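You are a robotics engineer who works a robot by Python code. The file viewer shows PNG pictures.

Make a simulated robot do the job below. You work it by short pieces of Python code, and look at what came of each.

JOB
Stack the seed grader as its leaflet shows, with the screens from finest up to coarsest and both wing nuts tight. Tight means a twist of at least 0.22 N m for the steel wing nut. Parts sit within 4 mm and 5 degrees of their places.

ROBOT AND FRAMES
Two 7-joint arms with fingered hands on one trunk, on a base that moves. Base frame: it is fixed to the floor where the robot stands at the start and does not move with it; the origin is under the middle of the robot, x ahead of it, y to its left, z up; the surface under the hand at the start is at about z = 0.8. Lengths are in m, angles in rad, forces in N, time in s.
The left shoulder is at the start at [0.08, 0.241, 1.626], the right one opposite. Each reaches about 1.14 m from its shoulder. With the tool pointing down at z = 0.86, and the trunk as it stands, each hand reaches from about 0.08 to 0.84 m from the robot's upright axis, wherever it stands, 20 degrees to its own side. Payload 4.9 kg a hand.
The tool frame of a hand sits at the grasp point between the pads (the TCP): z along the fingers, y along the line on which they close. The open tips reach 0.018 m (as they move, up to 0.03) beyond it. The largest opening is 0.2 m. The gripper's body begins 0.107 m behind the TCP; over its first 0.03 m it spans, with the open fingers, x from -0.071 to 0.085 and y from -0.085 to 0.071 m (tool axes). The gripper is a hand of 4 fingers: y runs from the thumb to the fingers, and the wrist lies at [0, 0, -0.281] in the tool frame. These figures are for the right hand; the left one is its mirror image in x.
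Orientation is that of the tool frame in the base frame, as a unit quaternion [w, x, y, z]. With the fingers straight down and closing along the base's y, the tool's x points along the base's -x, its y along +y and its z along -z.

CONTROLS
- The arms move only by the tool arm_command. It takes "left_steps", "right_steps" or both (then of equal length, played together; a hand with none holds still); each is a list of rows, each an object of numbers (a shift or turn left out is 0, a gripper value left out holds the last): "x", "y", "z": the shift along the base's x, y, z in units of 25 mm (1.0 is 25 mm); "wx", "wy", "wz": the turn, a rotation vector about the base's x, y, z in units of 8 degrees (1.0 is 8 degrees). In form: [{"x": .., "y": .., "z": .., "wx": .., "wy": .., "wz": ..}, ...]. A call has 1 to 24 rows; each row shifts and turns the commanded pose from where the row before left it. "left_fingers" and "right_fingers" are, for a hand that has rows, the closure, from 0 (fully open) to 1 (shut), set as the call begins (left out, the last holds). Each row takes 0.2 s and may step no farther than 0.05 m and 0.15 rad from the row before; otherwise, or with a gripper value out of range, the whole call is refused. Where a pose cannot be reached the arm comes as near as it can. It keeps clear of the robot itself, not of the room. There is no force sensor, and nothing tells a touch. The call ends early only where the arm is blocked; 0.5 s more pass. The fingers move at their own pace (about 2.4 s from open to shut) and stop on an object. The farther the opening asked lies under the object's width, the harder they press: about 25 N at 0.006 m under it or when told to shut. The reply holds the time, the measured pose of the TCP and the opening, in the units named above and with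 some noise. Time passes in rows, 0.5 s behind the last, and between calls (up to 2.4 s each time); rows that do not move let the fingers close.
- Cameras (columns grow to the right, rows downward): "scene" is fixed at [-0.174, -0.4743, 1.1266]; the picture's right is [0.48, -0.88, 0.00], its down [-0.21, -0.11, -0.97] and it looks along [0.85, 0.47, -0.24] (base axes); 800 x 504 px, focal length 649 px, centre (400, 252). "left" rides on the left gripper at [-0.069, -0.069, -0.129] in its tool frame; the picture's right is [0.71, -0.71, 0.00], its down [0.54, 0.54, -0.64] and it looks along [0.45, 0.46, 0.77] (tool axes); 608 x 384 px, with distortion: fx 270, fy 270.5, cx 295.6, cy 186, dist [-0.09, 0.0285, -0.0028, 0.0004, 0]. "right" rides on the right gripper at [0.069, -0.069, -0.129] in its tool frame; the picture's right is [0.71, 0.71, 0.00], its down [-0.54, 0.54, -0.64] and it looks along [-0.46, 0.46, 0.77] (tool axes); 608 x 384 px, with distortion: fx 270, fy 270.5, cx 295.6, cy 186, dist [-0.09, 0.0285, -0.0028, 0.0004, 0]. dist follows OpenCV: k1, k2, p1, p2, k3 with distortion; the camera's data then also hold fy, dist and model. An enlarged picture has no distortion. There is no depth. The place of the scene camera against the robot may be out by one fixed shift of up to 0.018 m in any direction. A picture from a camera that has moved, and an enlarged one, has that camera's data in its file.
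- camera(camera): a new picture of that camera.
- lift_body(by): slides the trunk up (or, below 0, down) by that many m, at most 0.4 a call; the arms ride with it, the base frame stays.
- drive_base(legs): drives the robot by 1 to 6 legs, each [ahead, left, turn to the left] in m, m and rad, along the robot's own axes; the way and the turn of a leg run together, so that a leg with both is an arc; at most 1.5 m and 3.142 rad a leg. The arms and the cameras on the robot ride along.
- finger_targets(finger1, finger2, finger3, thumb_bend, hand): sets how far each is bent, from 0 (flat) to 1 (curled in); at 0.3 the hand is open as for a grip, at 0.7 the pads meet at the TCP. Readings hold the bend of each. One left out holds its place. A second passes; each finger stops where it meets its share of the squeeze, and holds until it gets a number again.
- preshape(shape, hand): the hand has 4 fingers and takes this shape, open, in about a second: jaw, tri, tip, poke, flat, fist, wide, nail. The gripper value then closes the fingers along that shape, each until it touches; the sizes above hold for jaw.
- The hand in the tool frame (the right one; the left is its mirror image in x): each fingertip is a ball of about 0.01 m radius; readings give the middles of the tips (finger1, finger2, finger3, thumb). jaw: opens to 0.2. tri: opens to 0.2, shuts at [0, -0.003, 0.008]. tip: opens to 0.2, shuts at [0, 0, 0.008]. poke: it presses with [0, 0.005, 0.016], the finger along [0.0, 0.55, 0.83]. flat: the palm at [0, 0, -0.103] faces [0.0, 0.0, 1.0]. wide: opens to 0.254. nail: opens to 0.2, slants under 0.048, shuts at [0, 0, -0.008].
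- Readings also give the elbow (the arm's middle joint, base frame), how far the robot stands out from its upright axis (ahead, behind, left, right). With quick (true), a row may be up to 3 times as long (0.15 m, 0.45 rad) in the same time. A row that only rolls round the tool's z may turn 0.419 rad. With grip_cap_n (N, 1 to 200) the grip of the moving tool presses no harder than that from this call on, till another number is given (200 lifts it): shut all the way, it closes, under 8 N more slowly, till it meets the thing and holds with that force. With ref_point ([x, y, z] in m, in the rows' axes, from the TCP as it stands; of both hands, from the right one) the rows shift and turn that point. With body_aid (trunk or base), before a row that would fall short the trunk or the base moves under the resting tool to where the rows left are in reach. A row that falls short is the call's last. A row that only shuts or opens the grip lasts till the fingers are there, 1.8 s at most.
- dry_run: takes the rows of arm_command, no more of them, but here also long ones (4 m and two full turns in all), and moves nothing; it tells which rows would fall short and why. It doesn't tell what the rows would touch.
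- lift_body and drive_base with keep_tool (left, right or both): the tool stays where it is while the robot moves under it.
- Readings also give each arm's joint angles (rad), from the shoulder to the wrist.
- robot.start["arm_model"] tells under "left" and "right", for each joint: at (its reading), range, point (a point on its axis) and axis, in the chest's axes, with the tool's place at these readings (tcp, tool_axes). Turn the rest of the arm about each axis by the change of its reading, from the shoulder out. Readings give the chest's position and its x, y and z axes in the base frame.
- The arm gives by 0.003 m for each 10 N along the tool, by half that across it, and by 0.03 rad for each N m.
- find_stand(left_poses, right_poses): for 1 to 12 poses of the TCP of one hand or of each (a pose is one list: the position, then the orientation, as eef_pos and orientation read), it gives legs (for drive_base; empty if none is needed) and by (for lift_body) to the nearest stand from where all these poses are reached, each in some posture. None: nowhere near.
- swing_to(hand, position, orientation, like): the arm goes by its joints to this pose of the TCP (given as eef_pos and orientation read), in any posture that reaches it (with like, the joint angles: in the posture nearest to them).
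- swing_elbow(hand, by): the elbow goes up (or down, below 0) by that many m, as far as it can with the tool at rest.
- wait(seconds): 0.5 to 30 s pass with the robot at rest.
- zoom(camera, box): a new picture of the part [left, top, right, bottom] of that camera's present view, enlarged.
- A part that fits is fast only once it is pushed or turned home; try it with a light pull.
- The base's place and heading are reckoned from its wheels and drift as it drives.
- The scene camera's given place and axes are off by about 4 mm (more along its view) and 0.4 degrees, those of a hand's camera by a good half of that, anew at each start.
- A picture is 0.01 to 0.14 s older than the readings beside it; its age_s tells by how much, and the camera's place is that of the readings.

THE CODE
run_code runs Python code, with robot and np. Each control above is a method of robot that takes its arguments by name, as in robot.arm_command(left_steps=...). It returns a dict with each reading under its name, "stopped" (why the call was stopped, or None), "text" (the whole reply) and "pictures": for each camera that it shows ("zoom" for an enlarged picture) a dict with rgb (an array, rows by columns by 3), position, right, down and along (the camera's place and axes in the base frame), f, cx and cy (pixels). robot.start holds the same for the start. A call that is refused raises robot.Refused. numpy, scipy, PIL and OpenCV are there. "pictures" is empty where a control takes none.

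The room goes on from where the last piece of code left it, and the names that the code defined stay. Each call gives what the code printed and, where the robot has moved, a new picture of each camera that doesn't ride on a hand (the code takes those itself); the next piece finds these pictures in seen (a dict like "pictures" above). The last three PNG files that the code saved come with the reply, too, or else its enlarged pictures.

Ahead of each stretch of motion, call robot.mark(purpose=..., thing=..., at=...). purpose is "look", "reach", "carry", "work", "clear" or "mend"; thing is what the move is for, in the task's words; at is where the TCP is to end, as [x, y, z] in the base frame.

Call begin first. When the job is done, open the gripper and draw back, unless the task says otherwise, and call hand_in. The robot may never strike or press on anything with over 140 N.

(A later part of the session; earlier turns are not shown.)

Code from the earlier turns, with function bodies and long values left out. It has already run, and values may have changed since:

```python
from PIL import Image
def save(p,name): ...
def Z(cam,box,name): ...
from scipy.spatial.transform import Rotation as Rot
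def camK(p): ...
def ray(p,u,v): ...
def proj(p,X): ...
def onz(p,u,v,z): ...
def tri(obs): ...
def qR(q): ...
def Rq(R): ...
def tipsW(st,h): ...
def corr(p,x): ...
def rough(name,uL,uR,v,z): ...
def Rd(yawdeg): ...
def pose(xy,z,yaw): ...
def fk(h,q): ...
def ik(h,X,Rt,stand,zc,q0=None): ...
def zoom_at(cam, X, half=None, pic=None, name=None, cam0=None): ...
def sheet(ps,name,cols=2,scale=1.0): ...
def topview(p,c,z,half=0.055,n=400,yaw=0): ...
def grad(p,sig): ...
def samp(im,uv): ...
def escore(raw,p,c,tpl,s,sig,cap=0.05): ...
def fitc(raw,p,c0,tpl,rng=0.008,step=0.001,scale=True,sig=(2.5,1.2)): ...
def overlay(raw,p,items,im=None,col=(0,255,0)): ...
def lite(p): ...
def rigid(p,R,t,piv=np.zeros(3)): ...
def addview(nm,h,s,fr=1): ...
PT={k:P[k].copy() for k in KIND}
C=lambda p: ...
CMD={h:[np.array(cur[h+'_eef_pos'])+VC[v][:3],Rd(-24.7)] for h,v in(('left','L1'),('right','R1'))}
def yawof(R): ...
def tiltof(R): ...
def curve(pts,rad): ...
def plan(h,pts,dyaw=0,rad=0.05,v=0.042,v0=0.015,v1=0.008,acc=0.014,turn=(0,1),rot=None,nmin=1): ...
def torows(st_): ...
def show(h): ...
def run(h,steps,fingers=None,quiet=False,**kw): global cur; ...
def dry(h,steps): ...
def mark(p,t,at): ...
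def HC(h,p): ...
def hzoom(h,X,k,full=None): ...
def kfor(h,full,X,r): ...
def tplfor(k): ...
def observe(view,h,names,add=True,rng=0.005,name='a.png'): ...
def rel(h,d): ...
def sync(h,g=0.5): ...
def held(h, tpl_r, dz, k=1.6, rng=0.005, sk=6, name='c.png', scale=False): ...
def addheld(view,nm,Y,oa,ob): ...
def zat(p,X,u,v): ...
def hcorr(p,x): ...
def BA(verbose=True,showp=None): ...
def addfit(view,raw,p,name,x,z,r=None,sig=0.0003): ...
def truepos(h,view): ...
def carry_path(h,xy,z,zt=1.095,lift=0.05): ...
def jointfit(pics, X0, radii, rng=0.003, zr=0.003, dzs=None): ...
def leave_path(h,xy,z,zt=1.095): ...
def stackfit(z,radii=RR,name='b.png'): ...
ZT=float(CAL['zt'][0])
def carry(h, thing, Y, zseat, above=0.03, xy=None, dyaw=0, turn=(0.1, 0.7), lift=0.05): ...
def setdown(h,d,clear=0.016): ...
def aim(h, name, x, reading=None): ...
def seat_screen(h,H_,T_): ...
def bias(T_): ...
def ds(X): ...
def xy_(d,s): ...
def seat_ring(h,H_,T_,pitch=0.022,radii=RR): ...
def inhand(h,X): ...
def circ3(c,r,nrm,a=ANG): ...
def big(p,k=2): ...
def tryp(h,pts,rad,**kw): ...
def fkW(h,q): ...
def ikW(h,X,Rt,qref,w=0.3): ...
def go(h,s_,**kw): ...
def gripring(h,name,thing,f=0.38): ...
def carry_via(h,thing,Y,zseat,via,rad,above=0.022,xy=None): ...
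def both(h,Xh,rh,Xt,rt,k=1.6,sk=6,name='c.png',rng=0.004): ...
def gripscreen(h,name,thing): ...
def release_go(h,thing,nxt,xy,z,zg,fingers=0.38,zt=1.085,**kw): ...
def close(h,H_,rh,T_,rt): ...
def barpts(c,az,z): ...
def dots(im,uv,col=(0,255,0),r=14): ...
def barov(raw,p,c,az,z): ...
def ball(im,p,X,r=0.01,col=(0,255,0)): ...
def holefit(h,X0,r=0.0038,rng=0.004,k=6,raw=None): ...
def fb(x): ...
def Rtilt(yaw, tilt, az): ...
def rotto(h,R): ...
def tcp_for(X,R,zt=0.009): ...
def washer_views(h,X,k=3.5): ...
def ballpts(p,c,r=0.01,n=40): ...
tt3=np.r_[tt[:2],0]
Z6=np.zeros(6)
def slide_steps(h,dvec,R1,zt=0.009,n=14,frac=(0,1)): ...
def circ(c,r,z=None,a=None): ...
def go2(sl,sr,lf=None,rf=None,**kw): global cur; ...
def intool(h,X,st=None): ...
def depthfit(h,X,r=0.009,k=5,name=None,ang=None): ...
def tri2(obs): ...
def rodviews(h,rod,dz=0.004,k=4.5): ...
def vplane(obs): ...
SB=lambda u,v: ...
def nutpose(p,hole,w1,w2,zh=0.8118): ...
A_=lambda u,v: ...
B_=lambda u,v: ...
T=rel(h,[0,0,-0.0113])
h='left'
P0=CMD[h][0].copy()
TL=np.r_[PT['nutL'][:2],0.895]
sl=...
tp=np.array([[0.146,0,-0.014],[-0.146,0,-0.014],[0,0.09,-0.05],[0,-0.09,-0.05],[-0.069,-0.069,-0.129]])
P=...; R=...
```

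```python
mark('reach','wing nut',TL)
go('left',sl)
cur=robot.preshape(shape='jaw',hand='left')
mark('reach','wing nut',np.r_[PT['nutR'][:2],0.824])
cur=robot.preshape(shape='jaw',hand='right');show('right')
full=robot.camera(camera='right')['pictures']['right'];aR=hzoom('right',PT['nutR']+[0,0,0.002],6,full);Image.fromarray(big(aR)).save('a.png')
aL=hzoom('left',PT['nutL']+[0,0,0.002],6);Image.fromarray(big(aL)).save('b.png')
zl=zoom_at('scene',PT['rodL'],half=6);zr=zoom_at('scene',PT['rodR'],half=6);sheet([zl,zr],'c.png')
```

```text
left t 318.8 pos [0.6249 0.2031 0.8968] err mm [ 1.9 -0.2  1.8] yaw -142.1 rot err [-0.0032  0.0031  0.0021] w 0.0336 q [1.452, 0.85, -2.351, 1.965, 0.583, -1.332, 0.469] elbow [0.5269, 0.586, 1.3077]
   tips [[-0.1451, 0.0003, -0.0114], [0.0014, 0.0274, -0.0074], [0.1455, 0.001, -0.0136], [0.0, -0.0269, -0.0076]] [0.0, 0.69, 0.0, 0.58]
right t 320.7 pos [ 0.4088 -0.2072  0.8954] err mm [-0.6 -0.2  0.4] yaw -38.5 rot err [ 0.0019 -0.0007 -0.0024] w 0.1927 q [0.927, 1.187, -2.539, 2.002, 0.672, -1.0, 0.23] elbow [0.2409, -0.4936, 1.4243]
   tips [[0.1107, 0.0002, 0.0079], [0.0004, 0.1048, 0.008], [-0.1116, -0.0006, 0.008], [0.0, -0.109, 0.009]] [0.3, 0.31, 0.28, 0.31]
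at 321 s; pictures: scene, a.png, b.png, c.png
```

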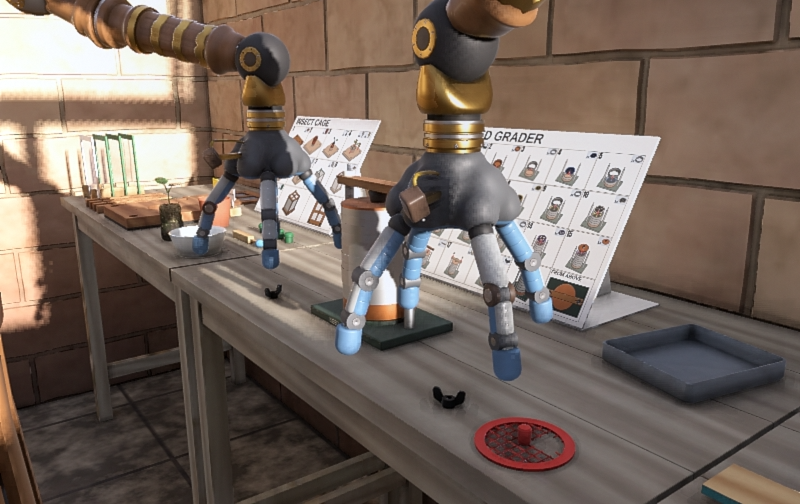

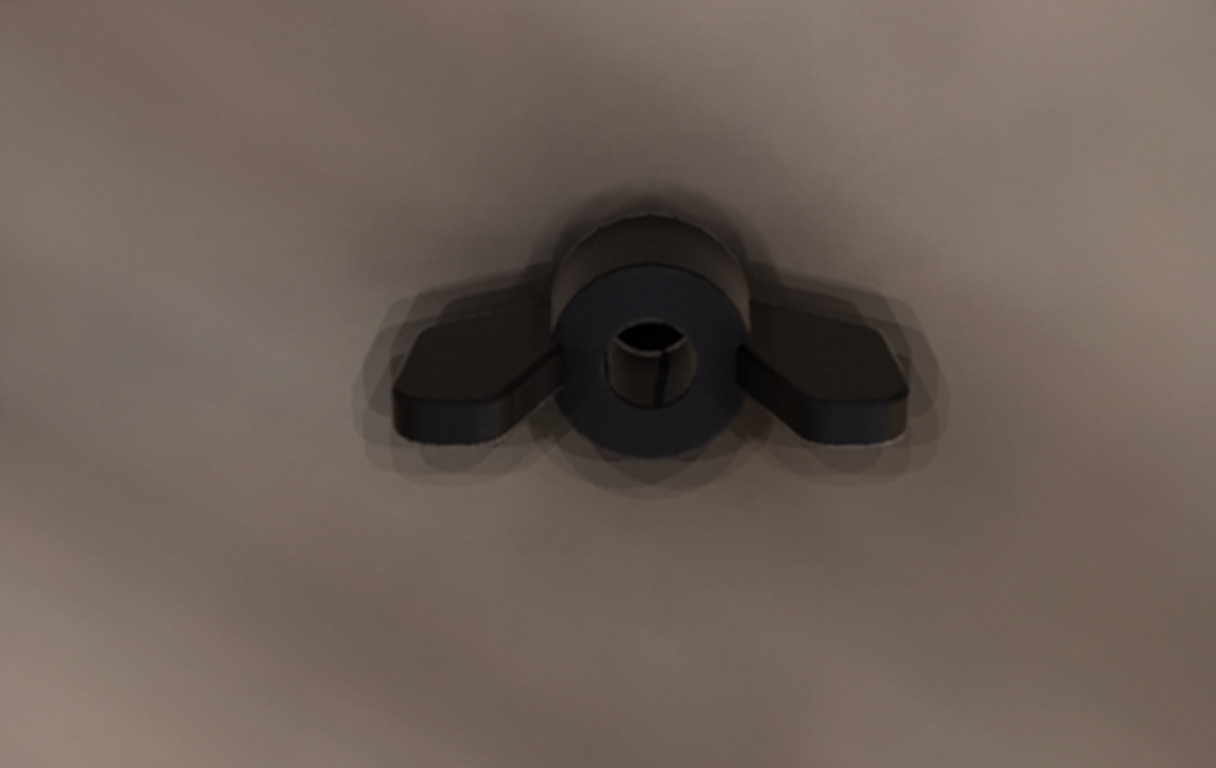

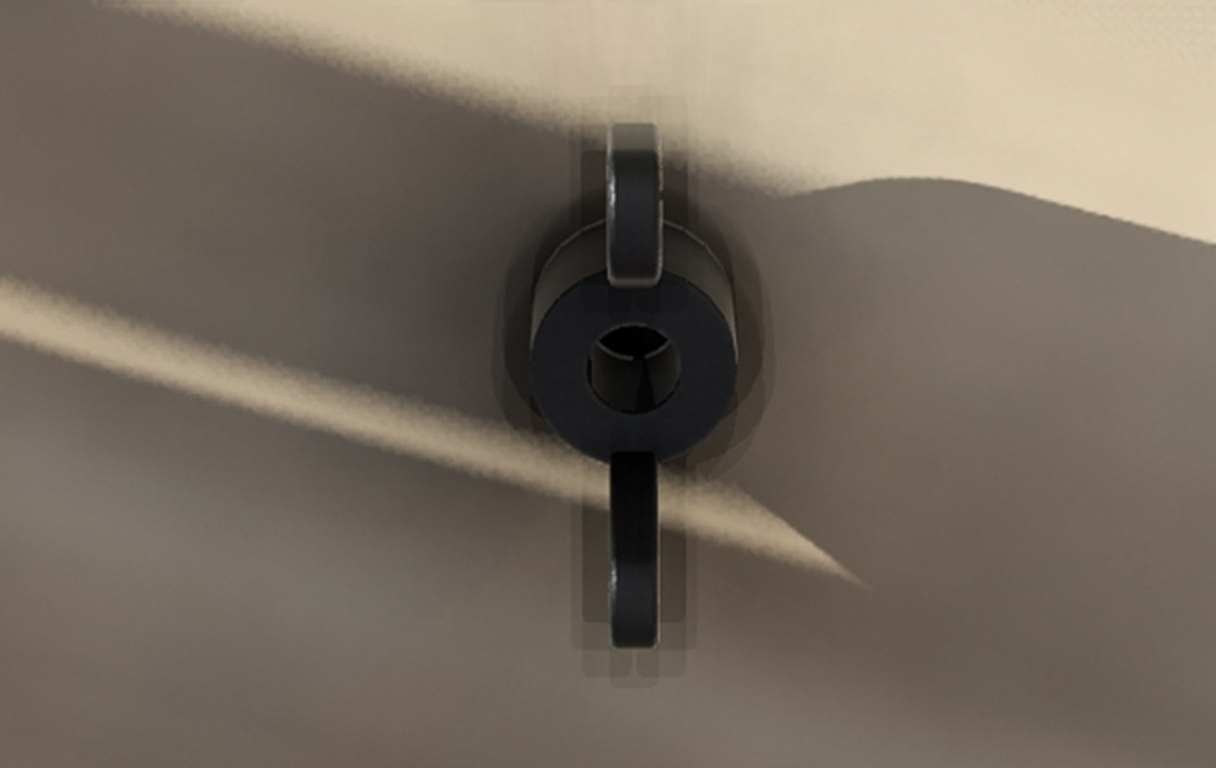

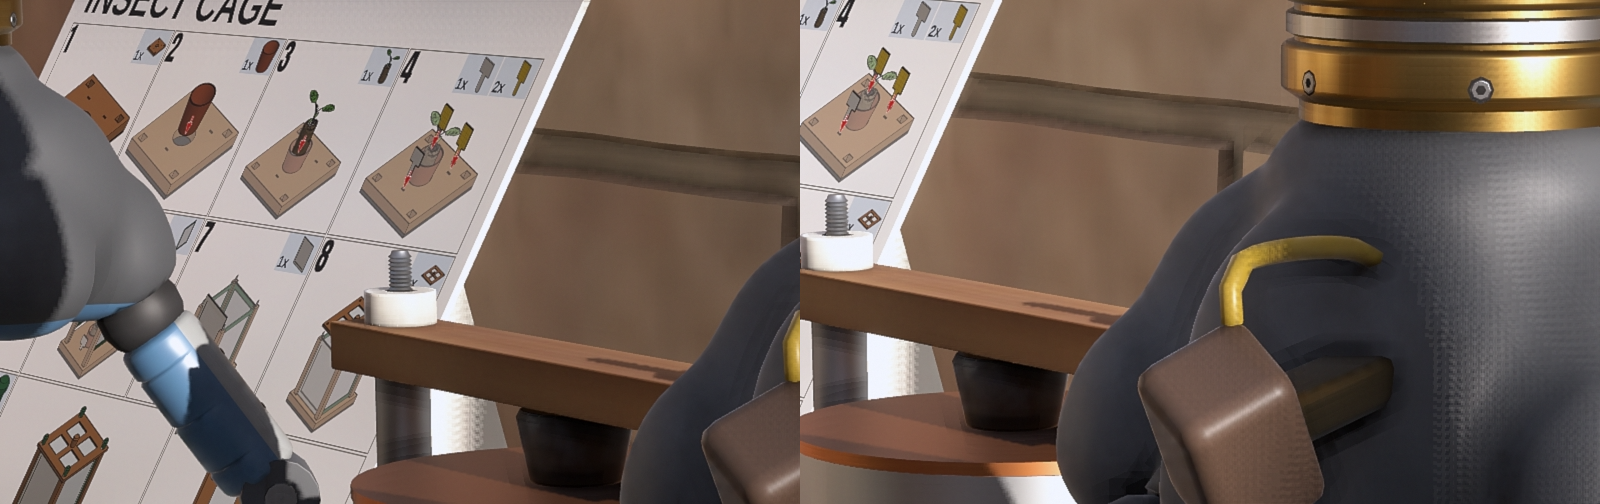

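```python
xR=onz(HC('right',aR),651/2,363/2,0.8118);xL=onz(HC('left',aL),634/2,368/2,0.8118)
print(xR,PT['nutR'],xL,PT['nutL'])
rdL=np.array(cur['left_eef_pos'])
h='right';aim(h,'nutR',xR)
T=np.r_[PT['nutR'][:2],ZT+0.0140+0.008];mark('reach','wing nut',T)
P0=CMD[h][0].copy();zs=[0.892,0.888,0.884,0.879,0.873,0.866,0.858,0.850,0.842,0.835,0.829,0.825,T[2]]
pts=[P0]+[np.r_[P0[:2]+(T[:2]-P0[:2])*min(1,(i+1)/5),z] for i,z in enumerate(zs)]
go(h,[np.r_[pts[i+1]-pts[i],0,0,0] for i in range(len(zs))],fingers=0.82)
a=hzoom(h,PT['nutR'],3.5);Image.fromarray(big(a)).save('a.png')
pg=zoom_at('scene',PT['nutR'],half=6);Image.fromarray(big(np.asarray(pg['rgb'])[102:402,150:650],2.5)).save('b.png')
```

```text
[ 0.408  -0.2041  0.8118] [ 0.4094 -0.207   0.8118] [0.6225 0.2052 0.8118] [0.623  0.2033 0.8118]
right t 323.9 pos [ 0.4092 -0.2024  0.8247] err mm [-0.2  4.6  1.3] yaw -38.5 rot err [ 0.0019 -0.0007 -0.0024] w 0.0388 q [0.932, 1.054, -2.564, 1.813, 0.628, -0.939, 0.166] elbow [0.2314, -0.4623, 1.3764]
   tips [[0.0267, -0.0005, 0.0084], [0.0007, 0.0276, 0.0079], [-0.0268, -0.0001, 0.0084], [0.0, -0.0303, 0.0083]] [0.63, 0.63, 0.63, 0.62]
at 324 s; pictures: scene, a.png, b.png
```

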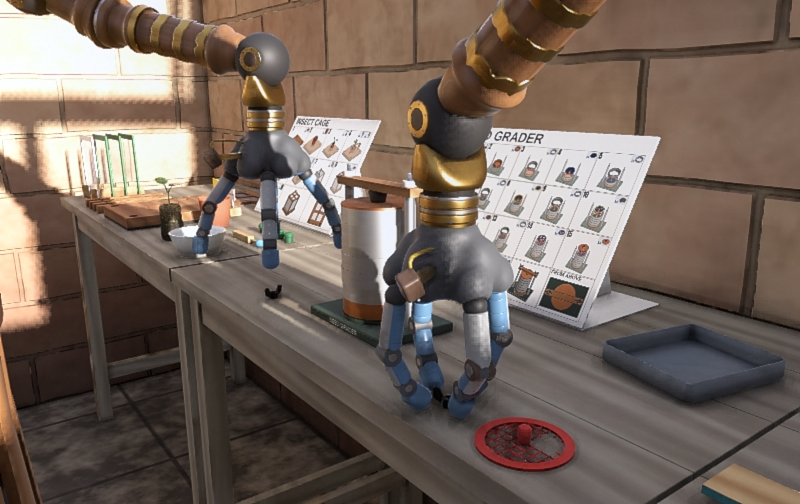

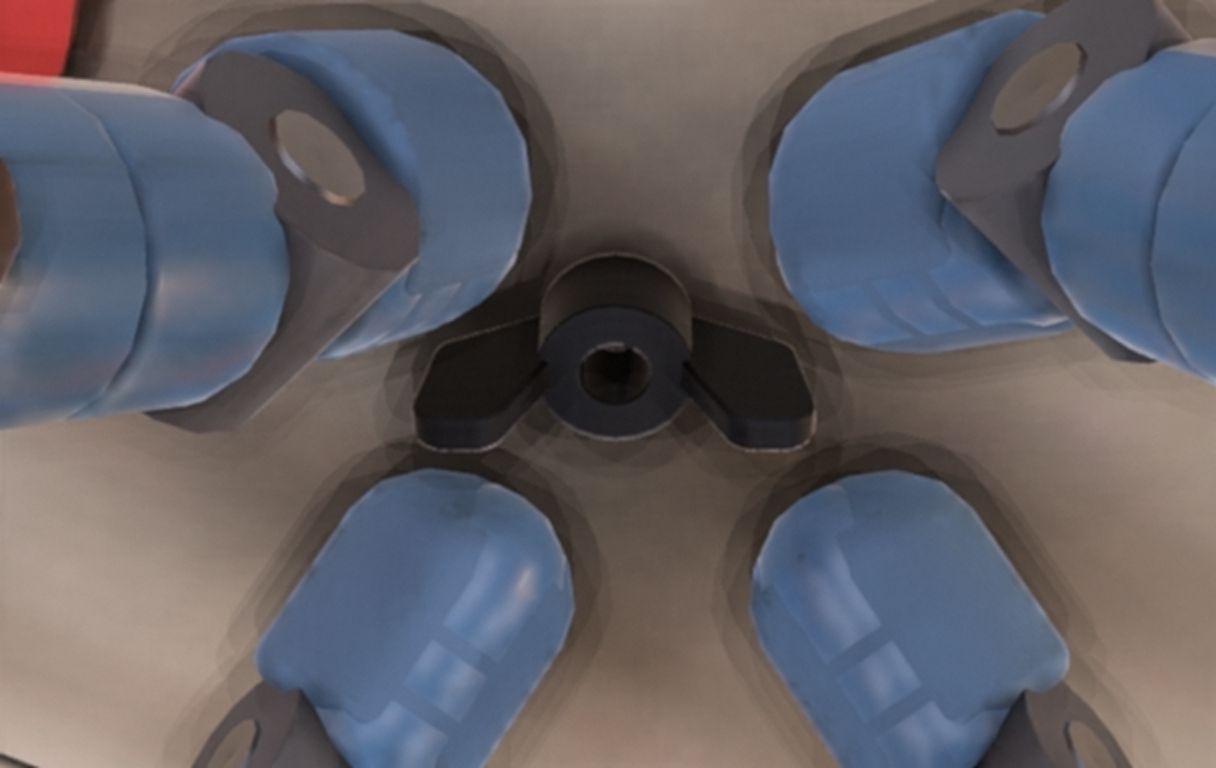

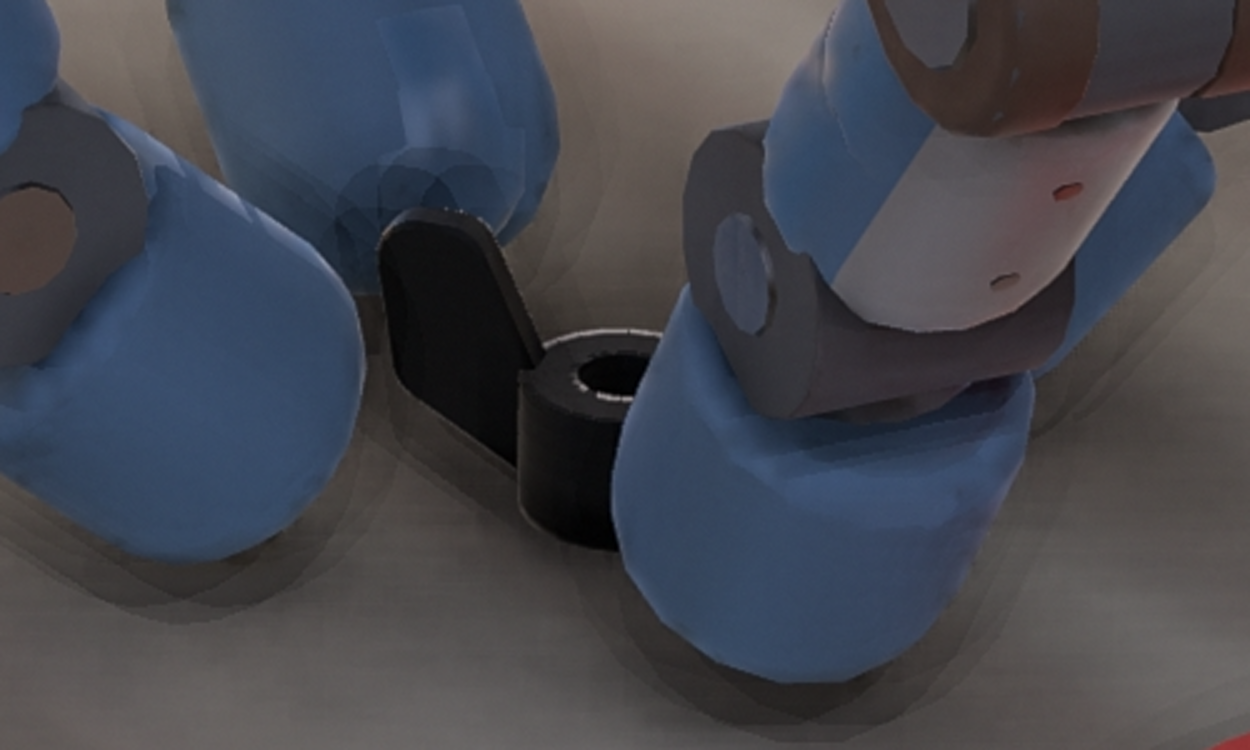

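```python
go(h,[np.r_[0.0002,-0.0014,-0.0007,0,0,0]]*2+[Z6]*5,fingers=1.0,grip_cap_n=10)
a=hzoom(h,PT['nutR'],4.5);Image.fromarray(big(a)).save('a.png')
pg=zoom_at('scene',PT['nutR'],half=6);Image.fromarray(big(np.asarray(pg['rgb'])[102:402,150:650],2.5)).save('b.png')
```

```text
right t 325.8 pos [ 0.4084 -0.2057  0.8229] err mm [-1.4  4.1  0.9] yaw -38.5 rot err [ 0.0019 -0.0007 -0.0024] w 0.0118 q [0.934, 1.058, -2.564, 1.812, 0.628, -0.935, 0.164] elbow [0.229, -0.4678, 1.3765]
   tips [[0.0135, -0.0024, 0.0077], [-0.0011, 0.0108, 0.0072], [-0.0113, 0.0013, 0.0061], [-0.0007, -0.0098, 0.0036]] [0.69, 0.7, 0.71, 0.67]
at 326 s; pictures: scene, a.png, b.png
```

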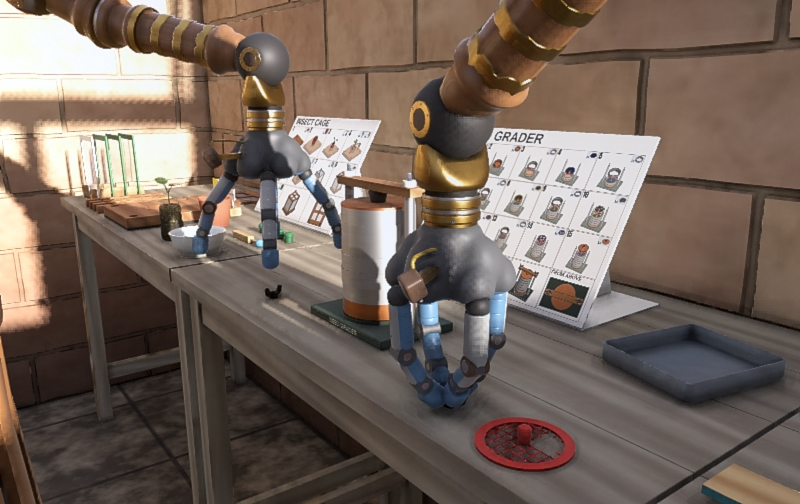

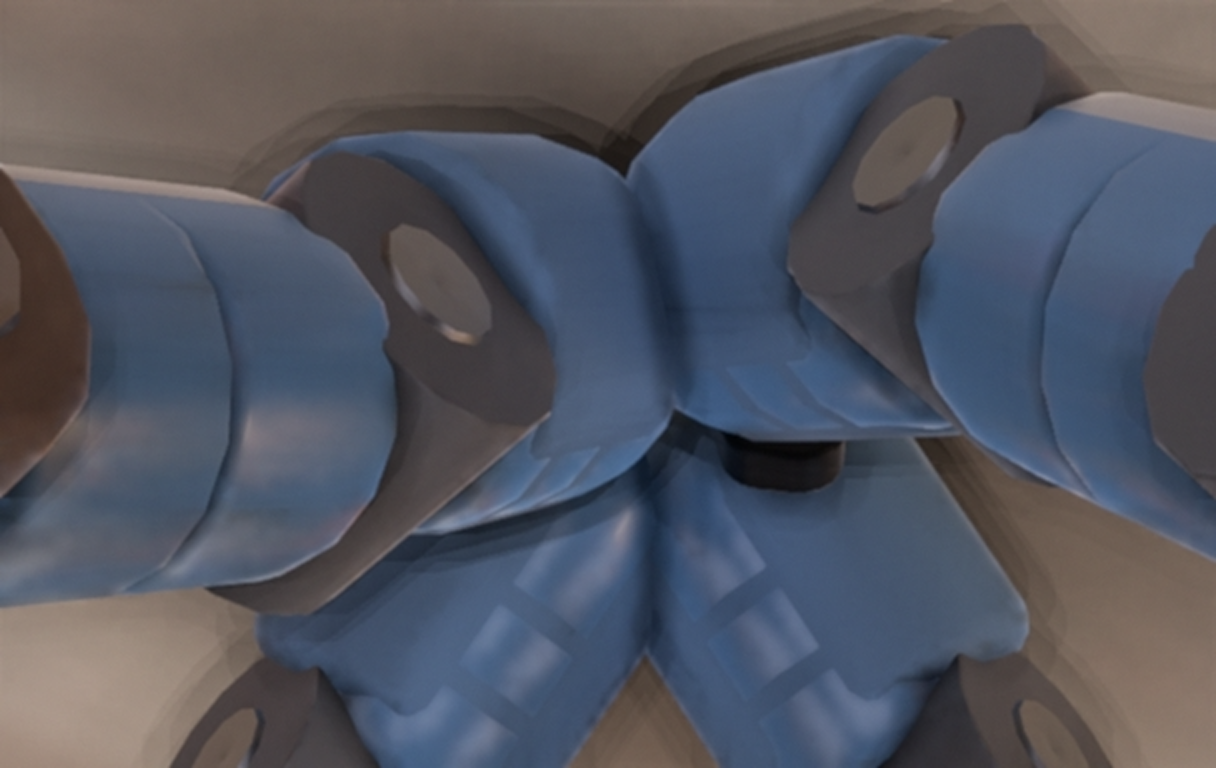

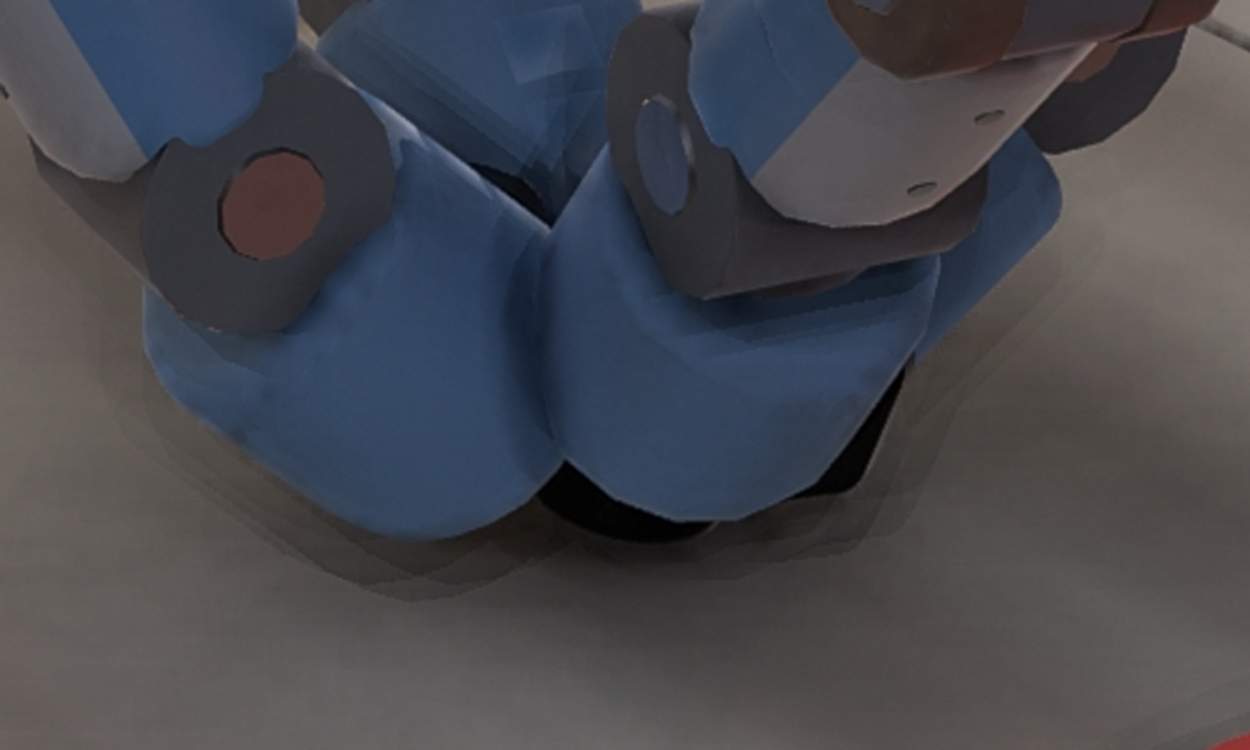

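```python
mark('mend','wing nut',rel(h,[0,0,-0.0025]))
go(h,[Z6,Z6,np.r_[0,0,-0.0013,0,0,0],np.r_[0,0,-0.0012,0,0,0]],fingers=0.905)
a=hzoom(h,PT['nutR'],4.5);Image.fromarray(big(a)).save('c.png')
run(h,[Z6],fingers=1.0,grip_cap_n=4)
a=hzoom(h,PT['nutR'],4.5);Image.fromarray(big(a)).save('a.png')
pg=zoom_at('scene',PT['nutR'],half=6);Image.fromarray(big(np.asarray(pg['rgb'])[102:402,150:650],2.5)).save('b.png')
```

```text
right t 327.7 pos [ 0.4083 -0.2061  0.82  ] err mm [-1.5  3.7  0.5] yaw -38.5 rot err [ 0.0019 -0.0007 -0.0024] w 0.0193 q [0.942, 1.049, -2.562, 1.803, 0.628, -0.935, 0.15] elbow [0.2283, -0.465, 1.3731]
   tips [[0.0163, -0.002, 0.0075], [-0.0017, 0.0145, 0.0078], [-0.0138, 0.0011, 0.0058], [-0.0005, -0.0152, 0.005]] [0.68, 0.68, 0.69, 0.66]
right t 328.4 pos [ 0.4085 -0.2059  0.8185] err mm [-1.3  3.9 -1. ] yaw -38.5 rot err [ 0.0019 -0.0007 -0.0024] w 0.0182 q [0.942, 1.049, -2.564, 1.799, 0.628, -0.934, 0.15] elbow [0.2251, -0.4623, 1.3724]
   tips [[0.0151, -0.0006, 0.0065], [-0.0001, 0.0136, 0.006], [-0.0168, 0.0003, 0.0073], [0.0005, -0.0187, 0.007]] [0.69, 0.69, 0.68, 0.66]
at 328 s; pictures: scene, c.png, a.png, b.png
```

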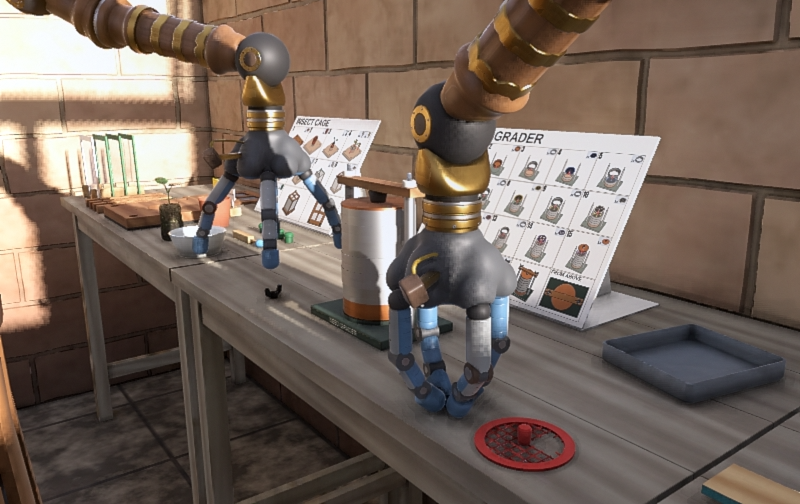

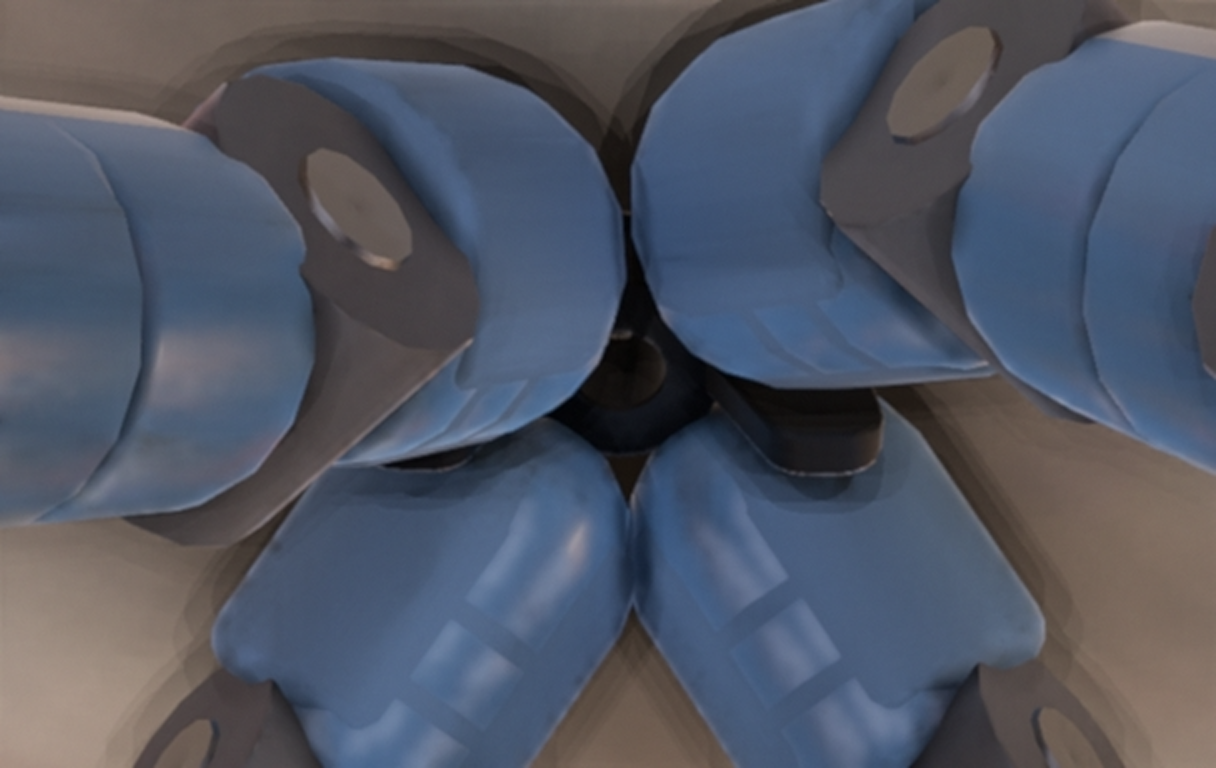

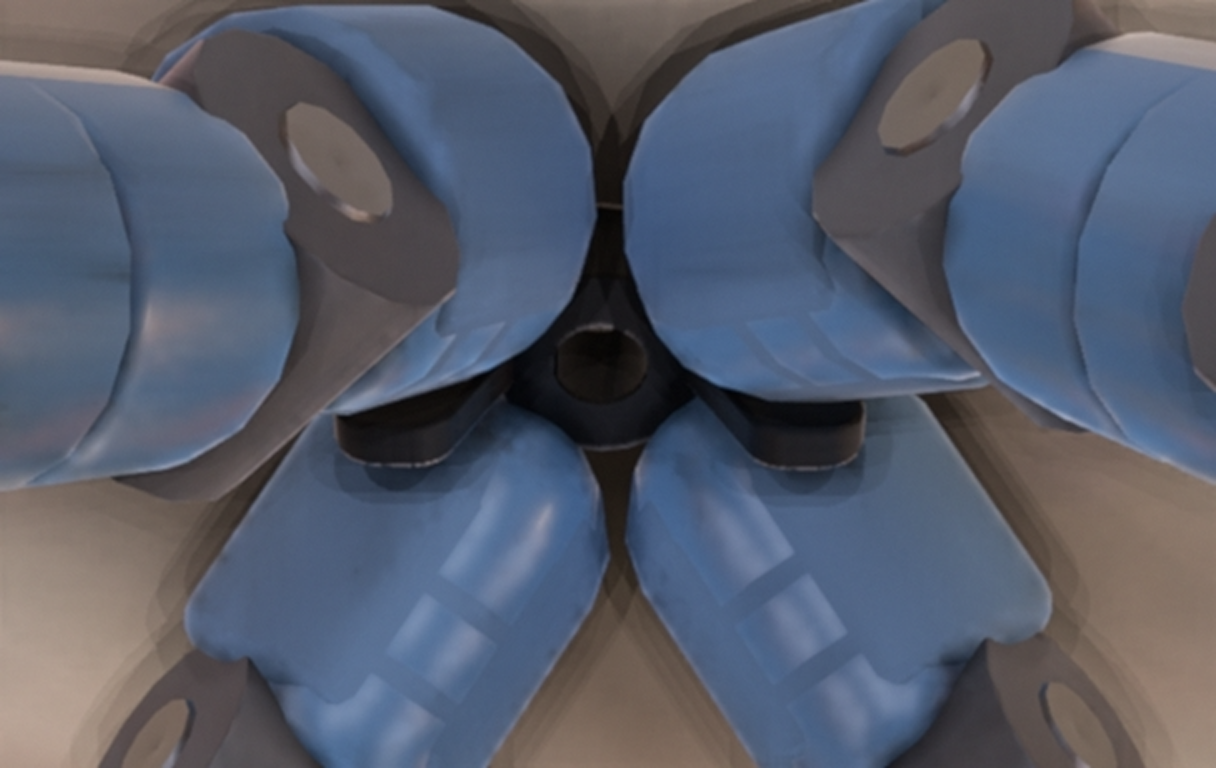

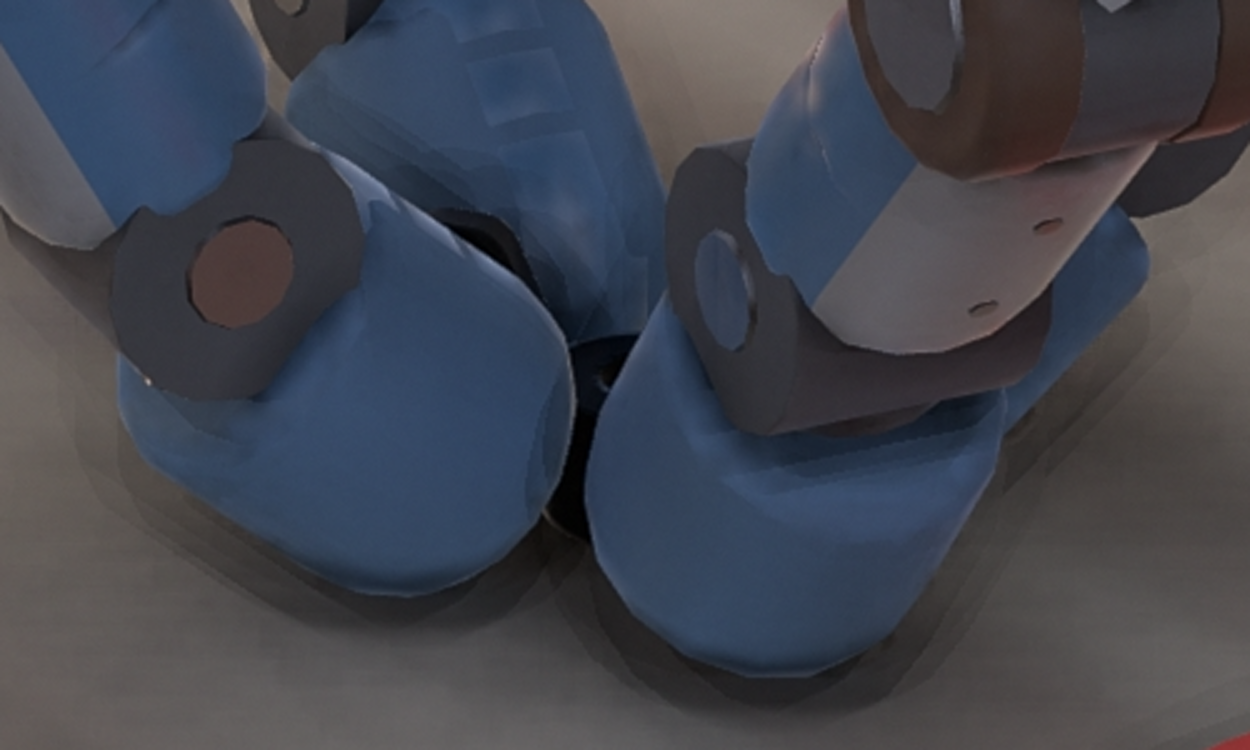

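```python
mark('carry','wing nut',rel(h,[0,0,0.03]))
go(h,[Z6]*3+[np.r_[0,0,0.004,0,0,0],np.r_[0,0,0.008,0,0,0],np.r_[0,0,0.009,0,0,0],np.r_[0,0,0.009,0,0,0]])
Xn=PT['nutR']+[0,0,0.03]
a=hzoom(h,Xn,4.5);Image.fromarray(big(a)).save('a.png')
pg=zoom_at('scene',Xn,half=6);Image.fromarray(big(np.asarray(pg['rgb'])[102:402,150:650],2.5)).save('b.png')
```

```text
right t 330.3 pos [ 0.4068 -0.2061  0.8505] err mm [-3.   3.7  1. ] yaw -38.5 rot err [ 0.0019 -0.0007 -0.0024] w 0.0195 q [0.956, 1.094, -2.55, 1.887, 0.639, -0.976, 0.166] elbow [0.226, -0.4755, 1.3876]
   tips [[0.0151, -0.0006, 0.0065], [-0.0001, 0.0136, 0.006], [-0.0168, 0.0003, 0.0073], [-0.0002, -0.0181, 0.0058]] [0.69, 0.69, 0.68, 0.65]
at 330 s; pictures: scene, a.png, b.png
```

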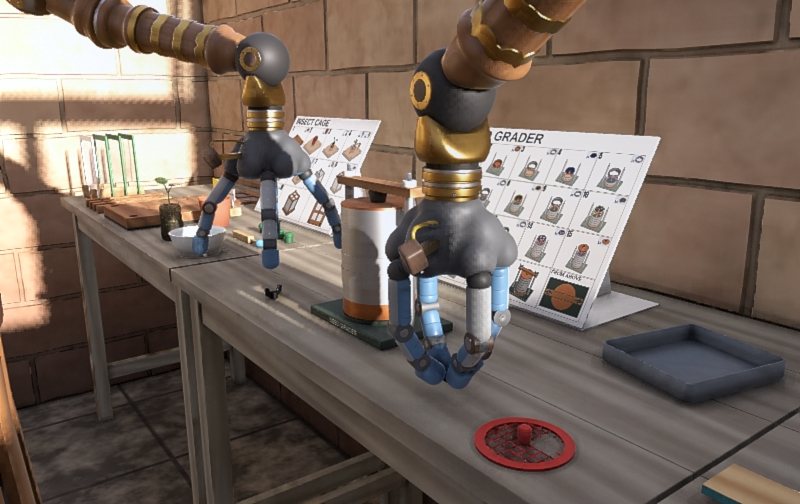

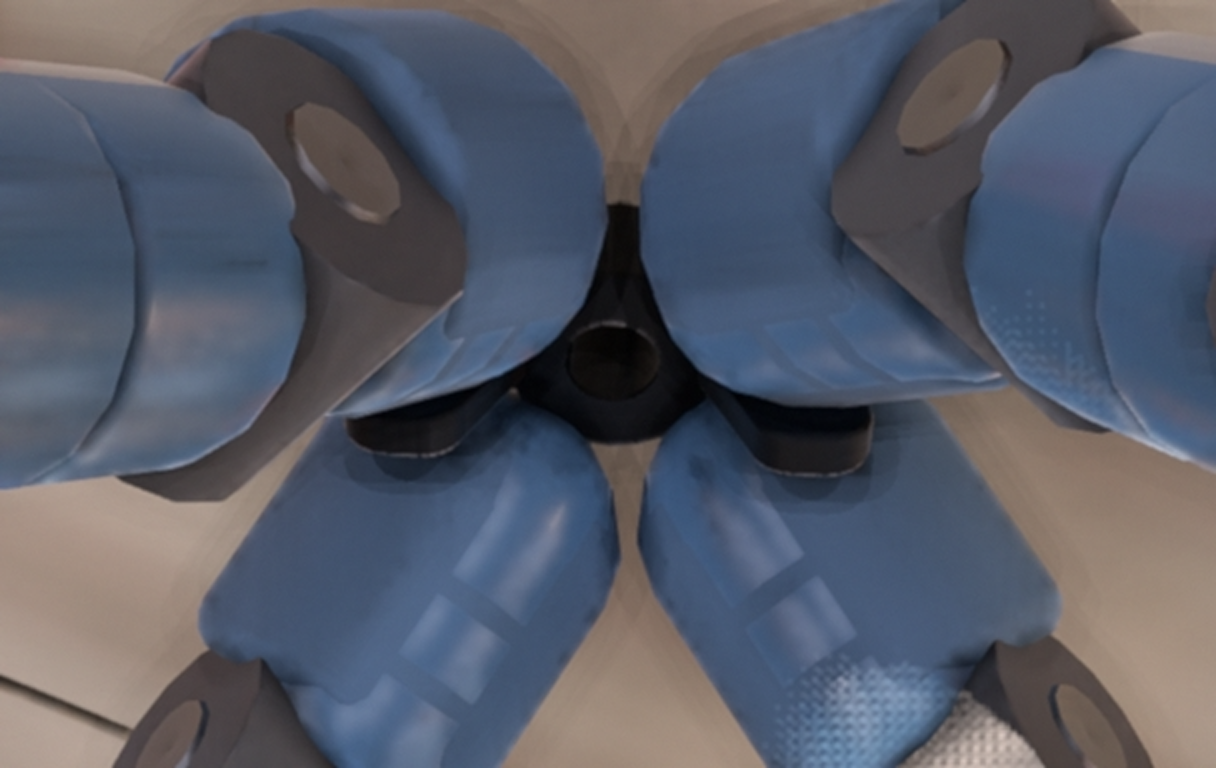

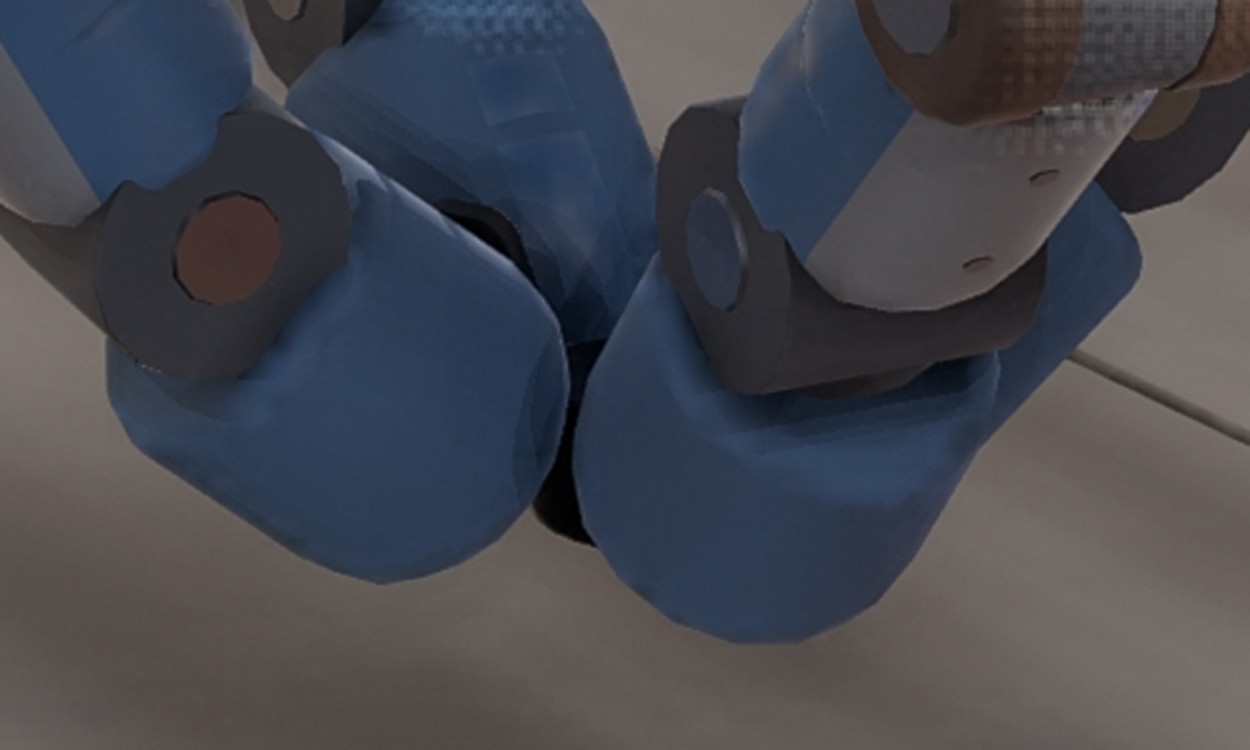

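```python
def toolray(h,raw,u,v,z):
    o_,d_=ray(HC(h,raw),u,v);ot=intool(h,o_);dt=d_@qR(cur[h+'_orientation']);return ot+dt*(z-ot[2])/dt[2]
for z in (0.006,0.007,0.008,0.009):
    l=toolray(h,a,347/2,425/2,z-0.007);r_=toolray(h,a,874/2,440/2,z-0.007)
    print(z,np.round(toolray(h,a,612/2,360/2,z)*1000,1),'span',np.round(np.linalg.norm(l-r_)*1000,2))
# scene: bottom edge of the hub
pc=C(pg);R=qR(cur[h+'_orientation']);P=np.array(cur[h+'_eef_pos'])
im=np.asarray(pg['rgb']).astype(np.uint8).copy()
for z,col in ((0.006,(255,0,0)),(0.008,(0,255,0))):
    c=P+R@toolray(h,a,306,180,z);dots(im,proj(pc,circ(c-[0,0,0.0104],0.007)),col,6)
Image.fromarray(big(im[220:350,330:470],7)).save('b.png')
```

```text
0.006 [ 0.5 -1.7  6. ] span 35.72
0.007 [ 0.  -1.3  7. ] span 35.99
0.008 [-0.5 -0.8  8. ] span 36.26
0.009 [-1.  -0.3  9. ] span 36.53
at 330 s; pictures: b.png
```

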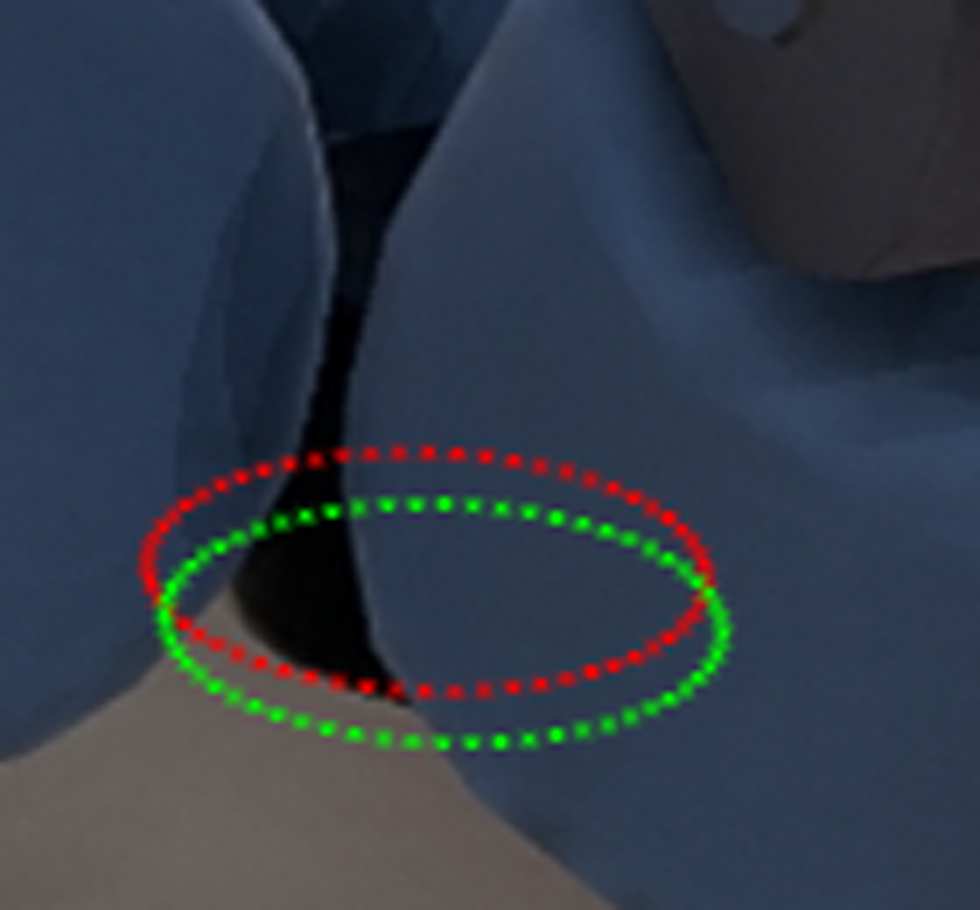

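```python
h='right';sync(h,0.8)
NH={'right':np.array([0.0,-0.0013,0.017])}
Rt=Rd(73);T=PT['rodR']+np.array([0,0,0.022])-Rt@NH[h];print(T)
P0=CMD[h][0].copy();mark('carry','wing nut',T-[0,0,0.022])
s_=plan(h,[np.r_[(0.85*P0+0.15*T)[:2],1.085],np.r_[(0.1*P0+0.9*T)[:2],1.085],T],rot=rotto(h,Rt),rad=0.06,v=0.032,v0=0.008,v1=0.004,acc=0.005,turn=(0.05,0.92));print(len(s_))
go(h,s_+[Z6])
def nutviews(h,rod,dz=0.004,k=3.5,dzs=None):
    pg=zoom_at('scene',PT[rod]+np.array([0,0,dz if dzs is None else dzs]),half=6);Image.fromarray(big(np.asarray(pg['rgb'])[152:352,275:525],4)).save('b.png')
    a=hzoom(h,PT[rod]+np.array([0,0,dz]),k);Image.fromarray(big(a)).save('a.png');return a,pg
a,pg=nutviews(h,'rodR',dz=0.008)
```

```text
[ 0.5704 -0.0742  1.0658]
20
right t 335.5 pos [ 0.5703 -0.075   1.0644] err mm [-0.1 -0.8 -1.4] yaw 72.8 rot err [-0.0028  0.0004 -0.0043] w 0.0173 q [0.319, 1.585, -2.295, 2.058, 1.189, -0.941, -1.412] elbow [0.483, -0.386, 1.6028]
   tips [[0.0123, -0.0006, 0.0073], [-0.0005, 0.0126, 0.0075], [-0.0148, 0.0001, 0.0058], [0.0001, -0.0157, 0.0058]] [0.69, 0.7, 0.7, 0.66]
at 335 s; pictures: scene, b.png, a.png
```

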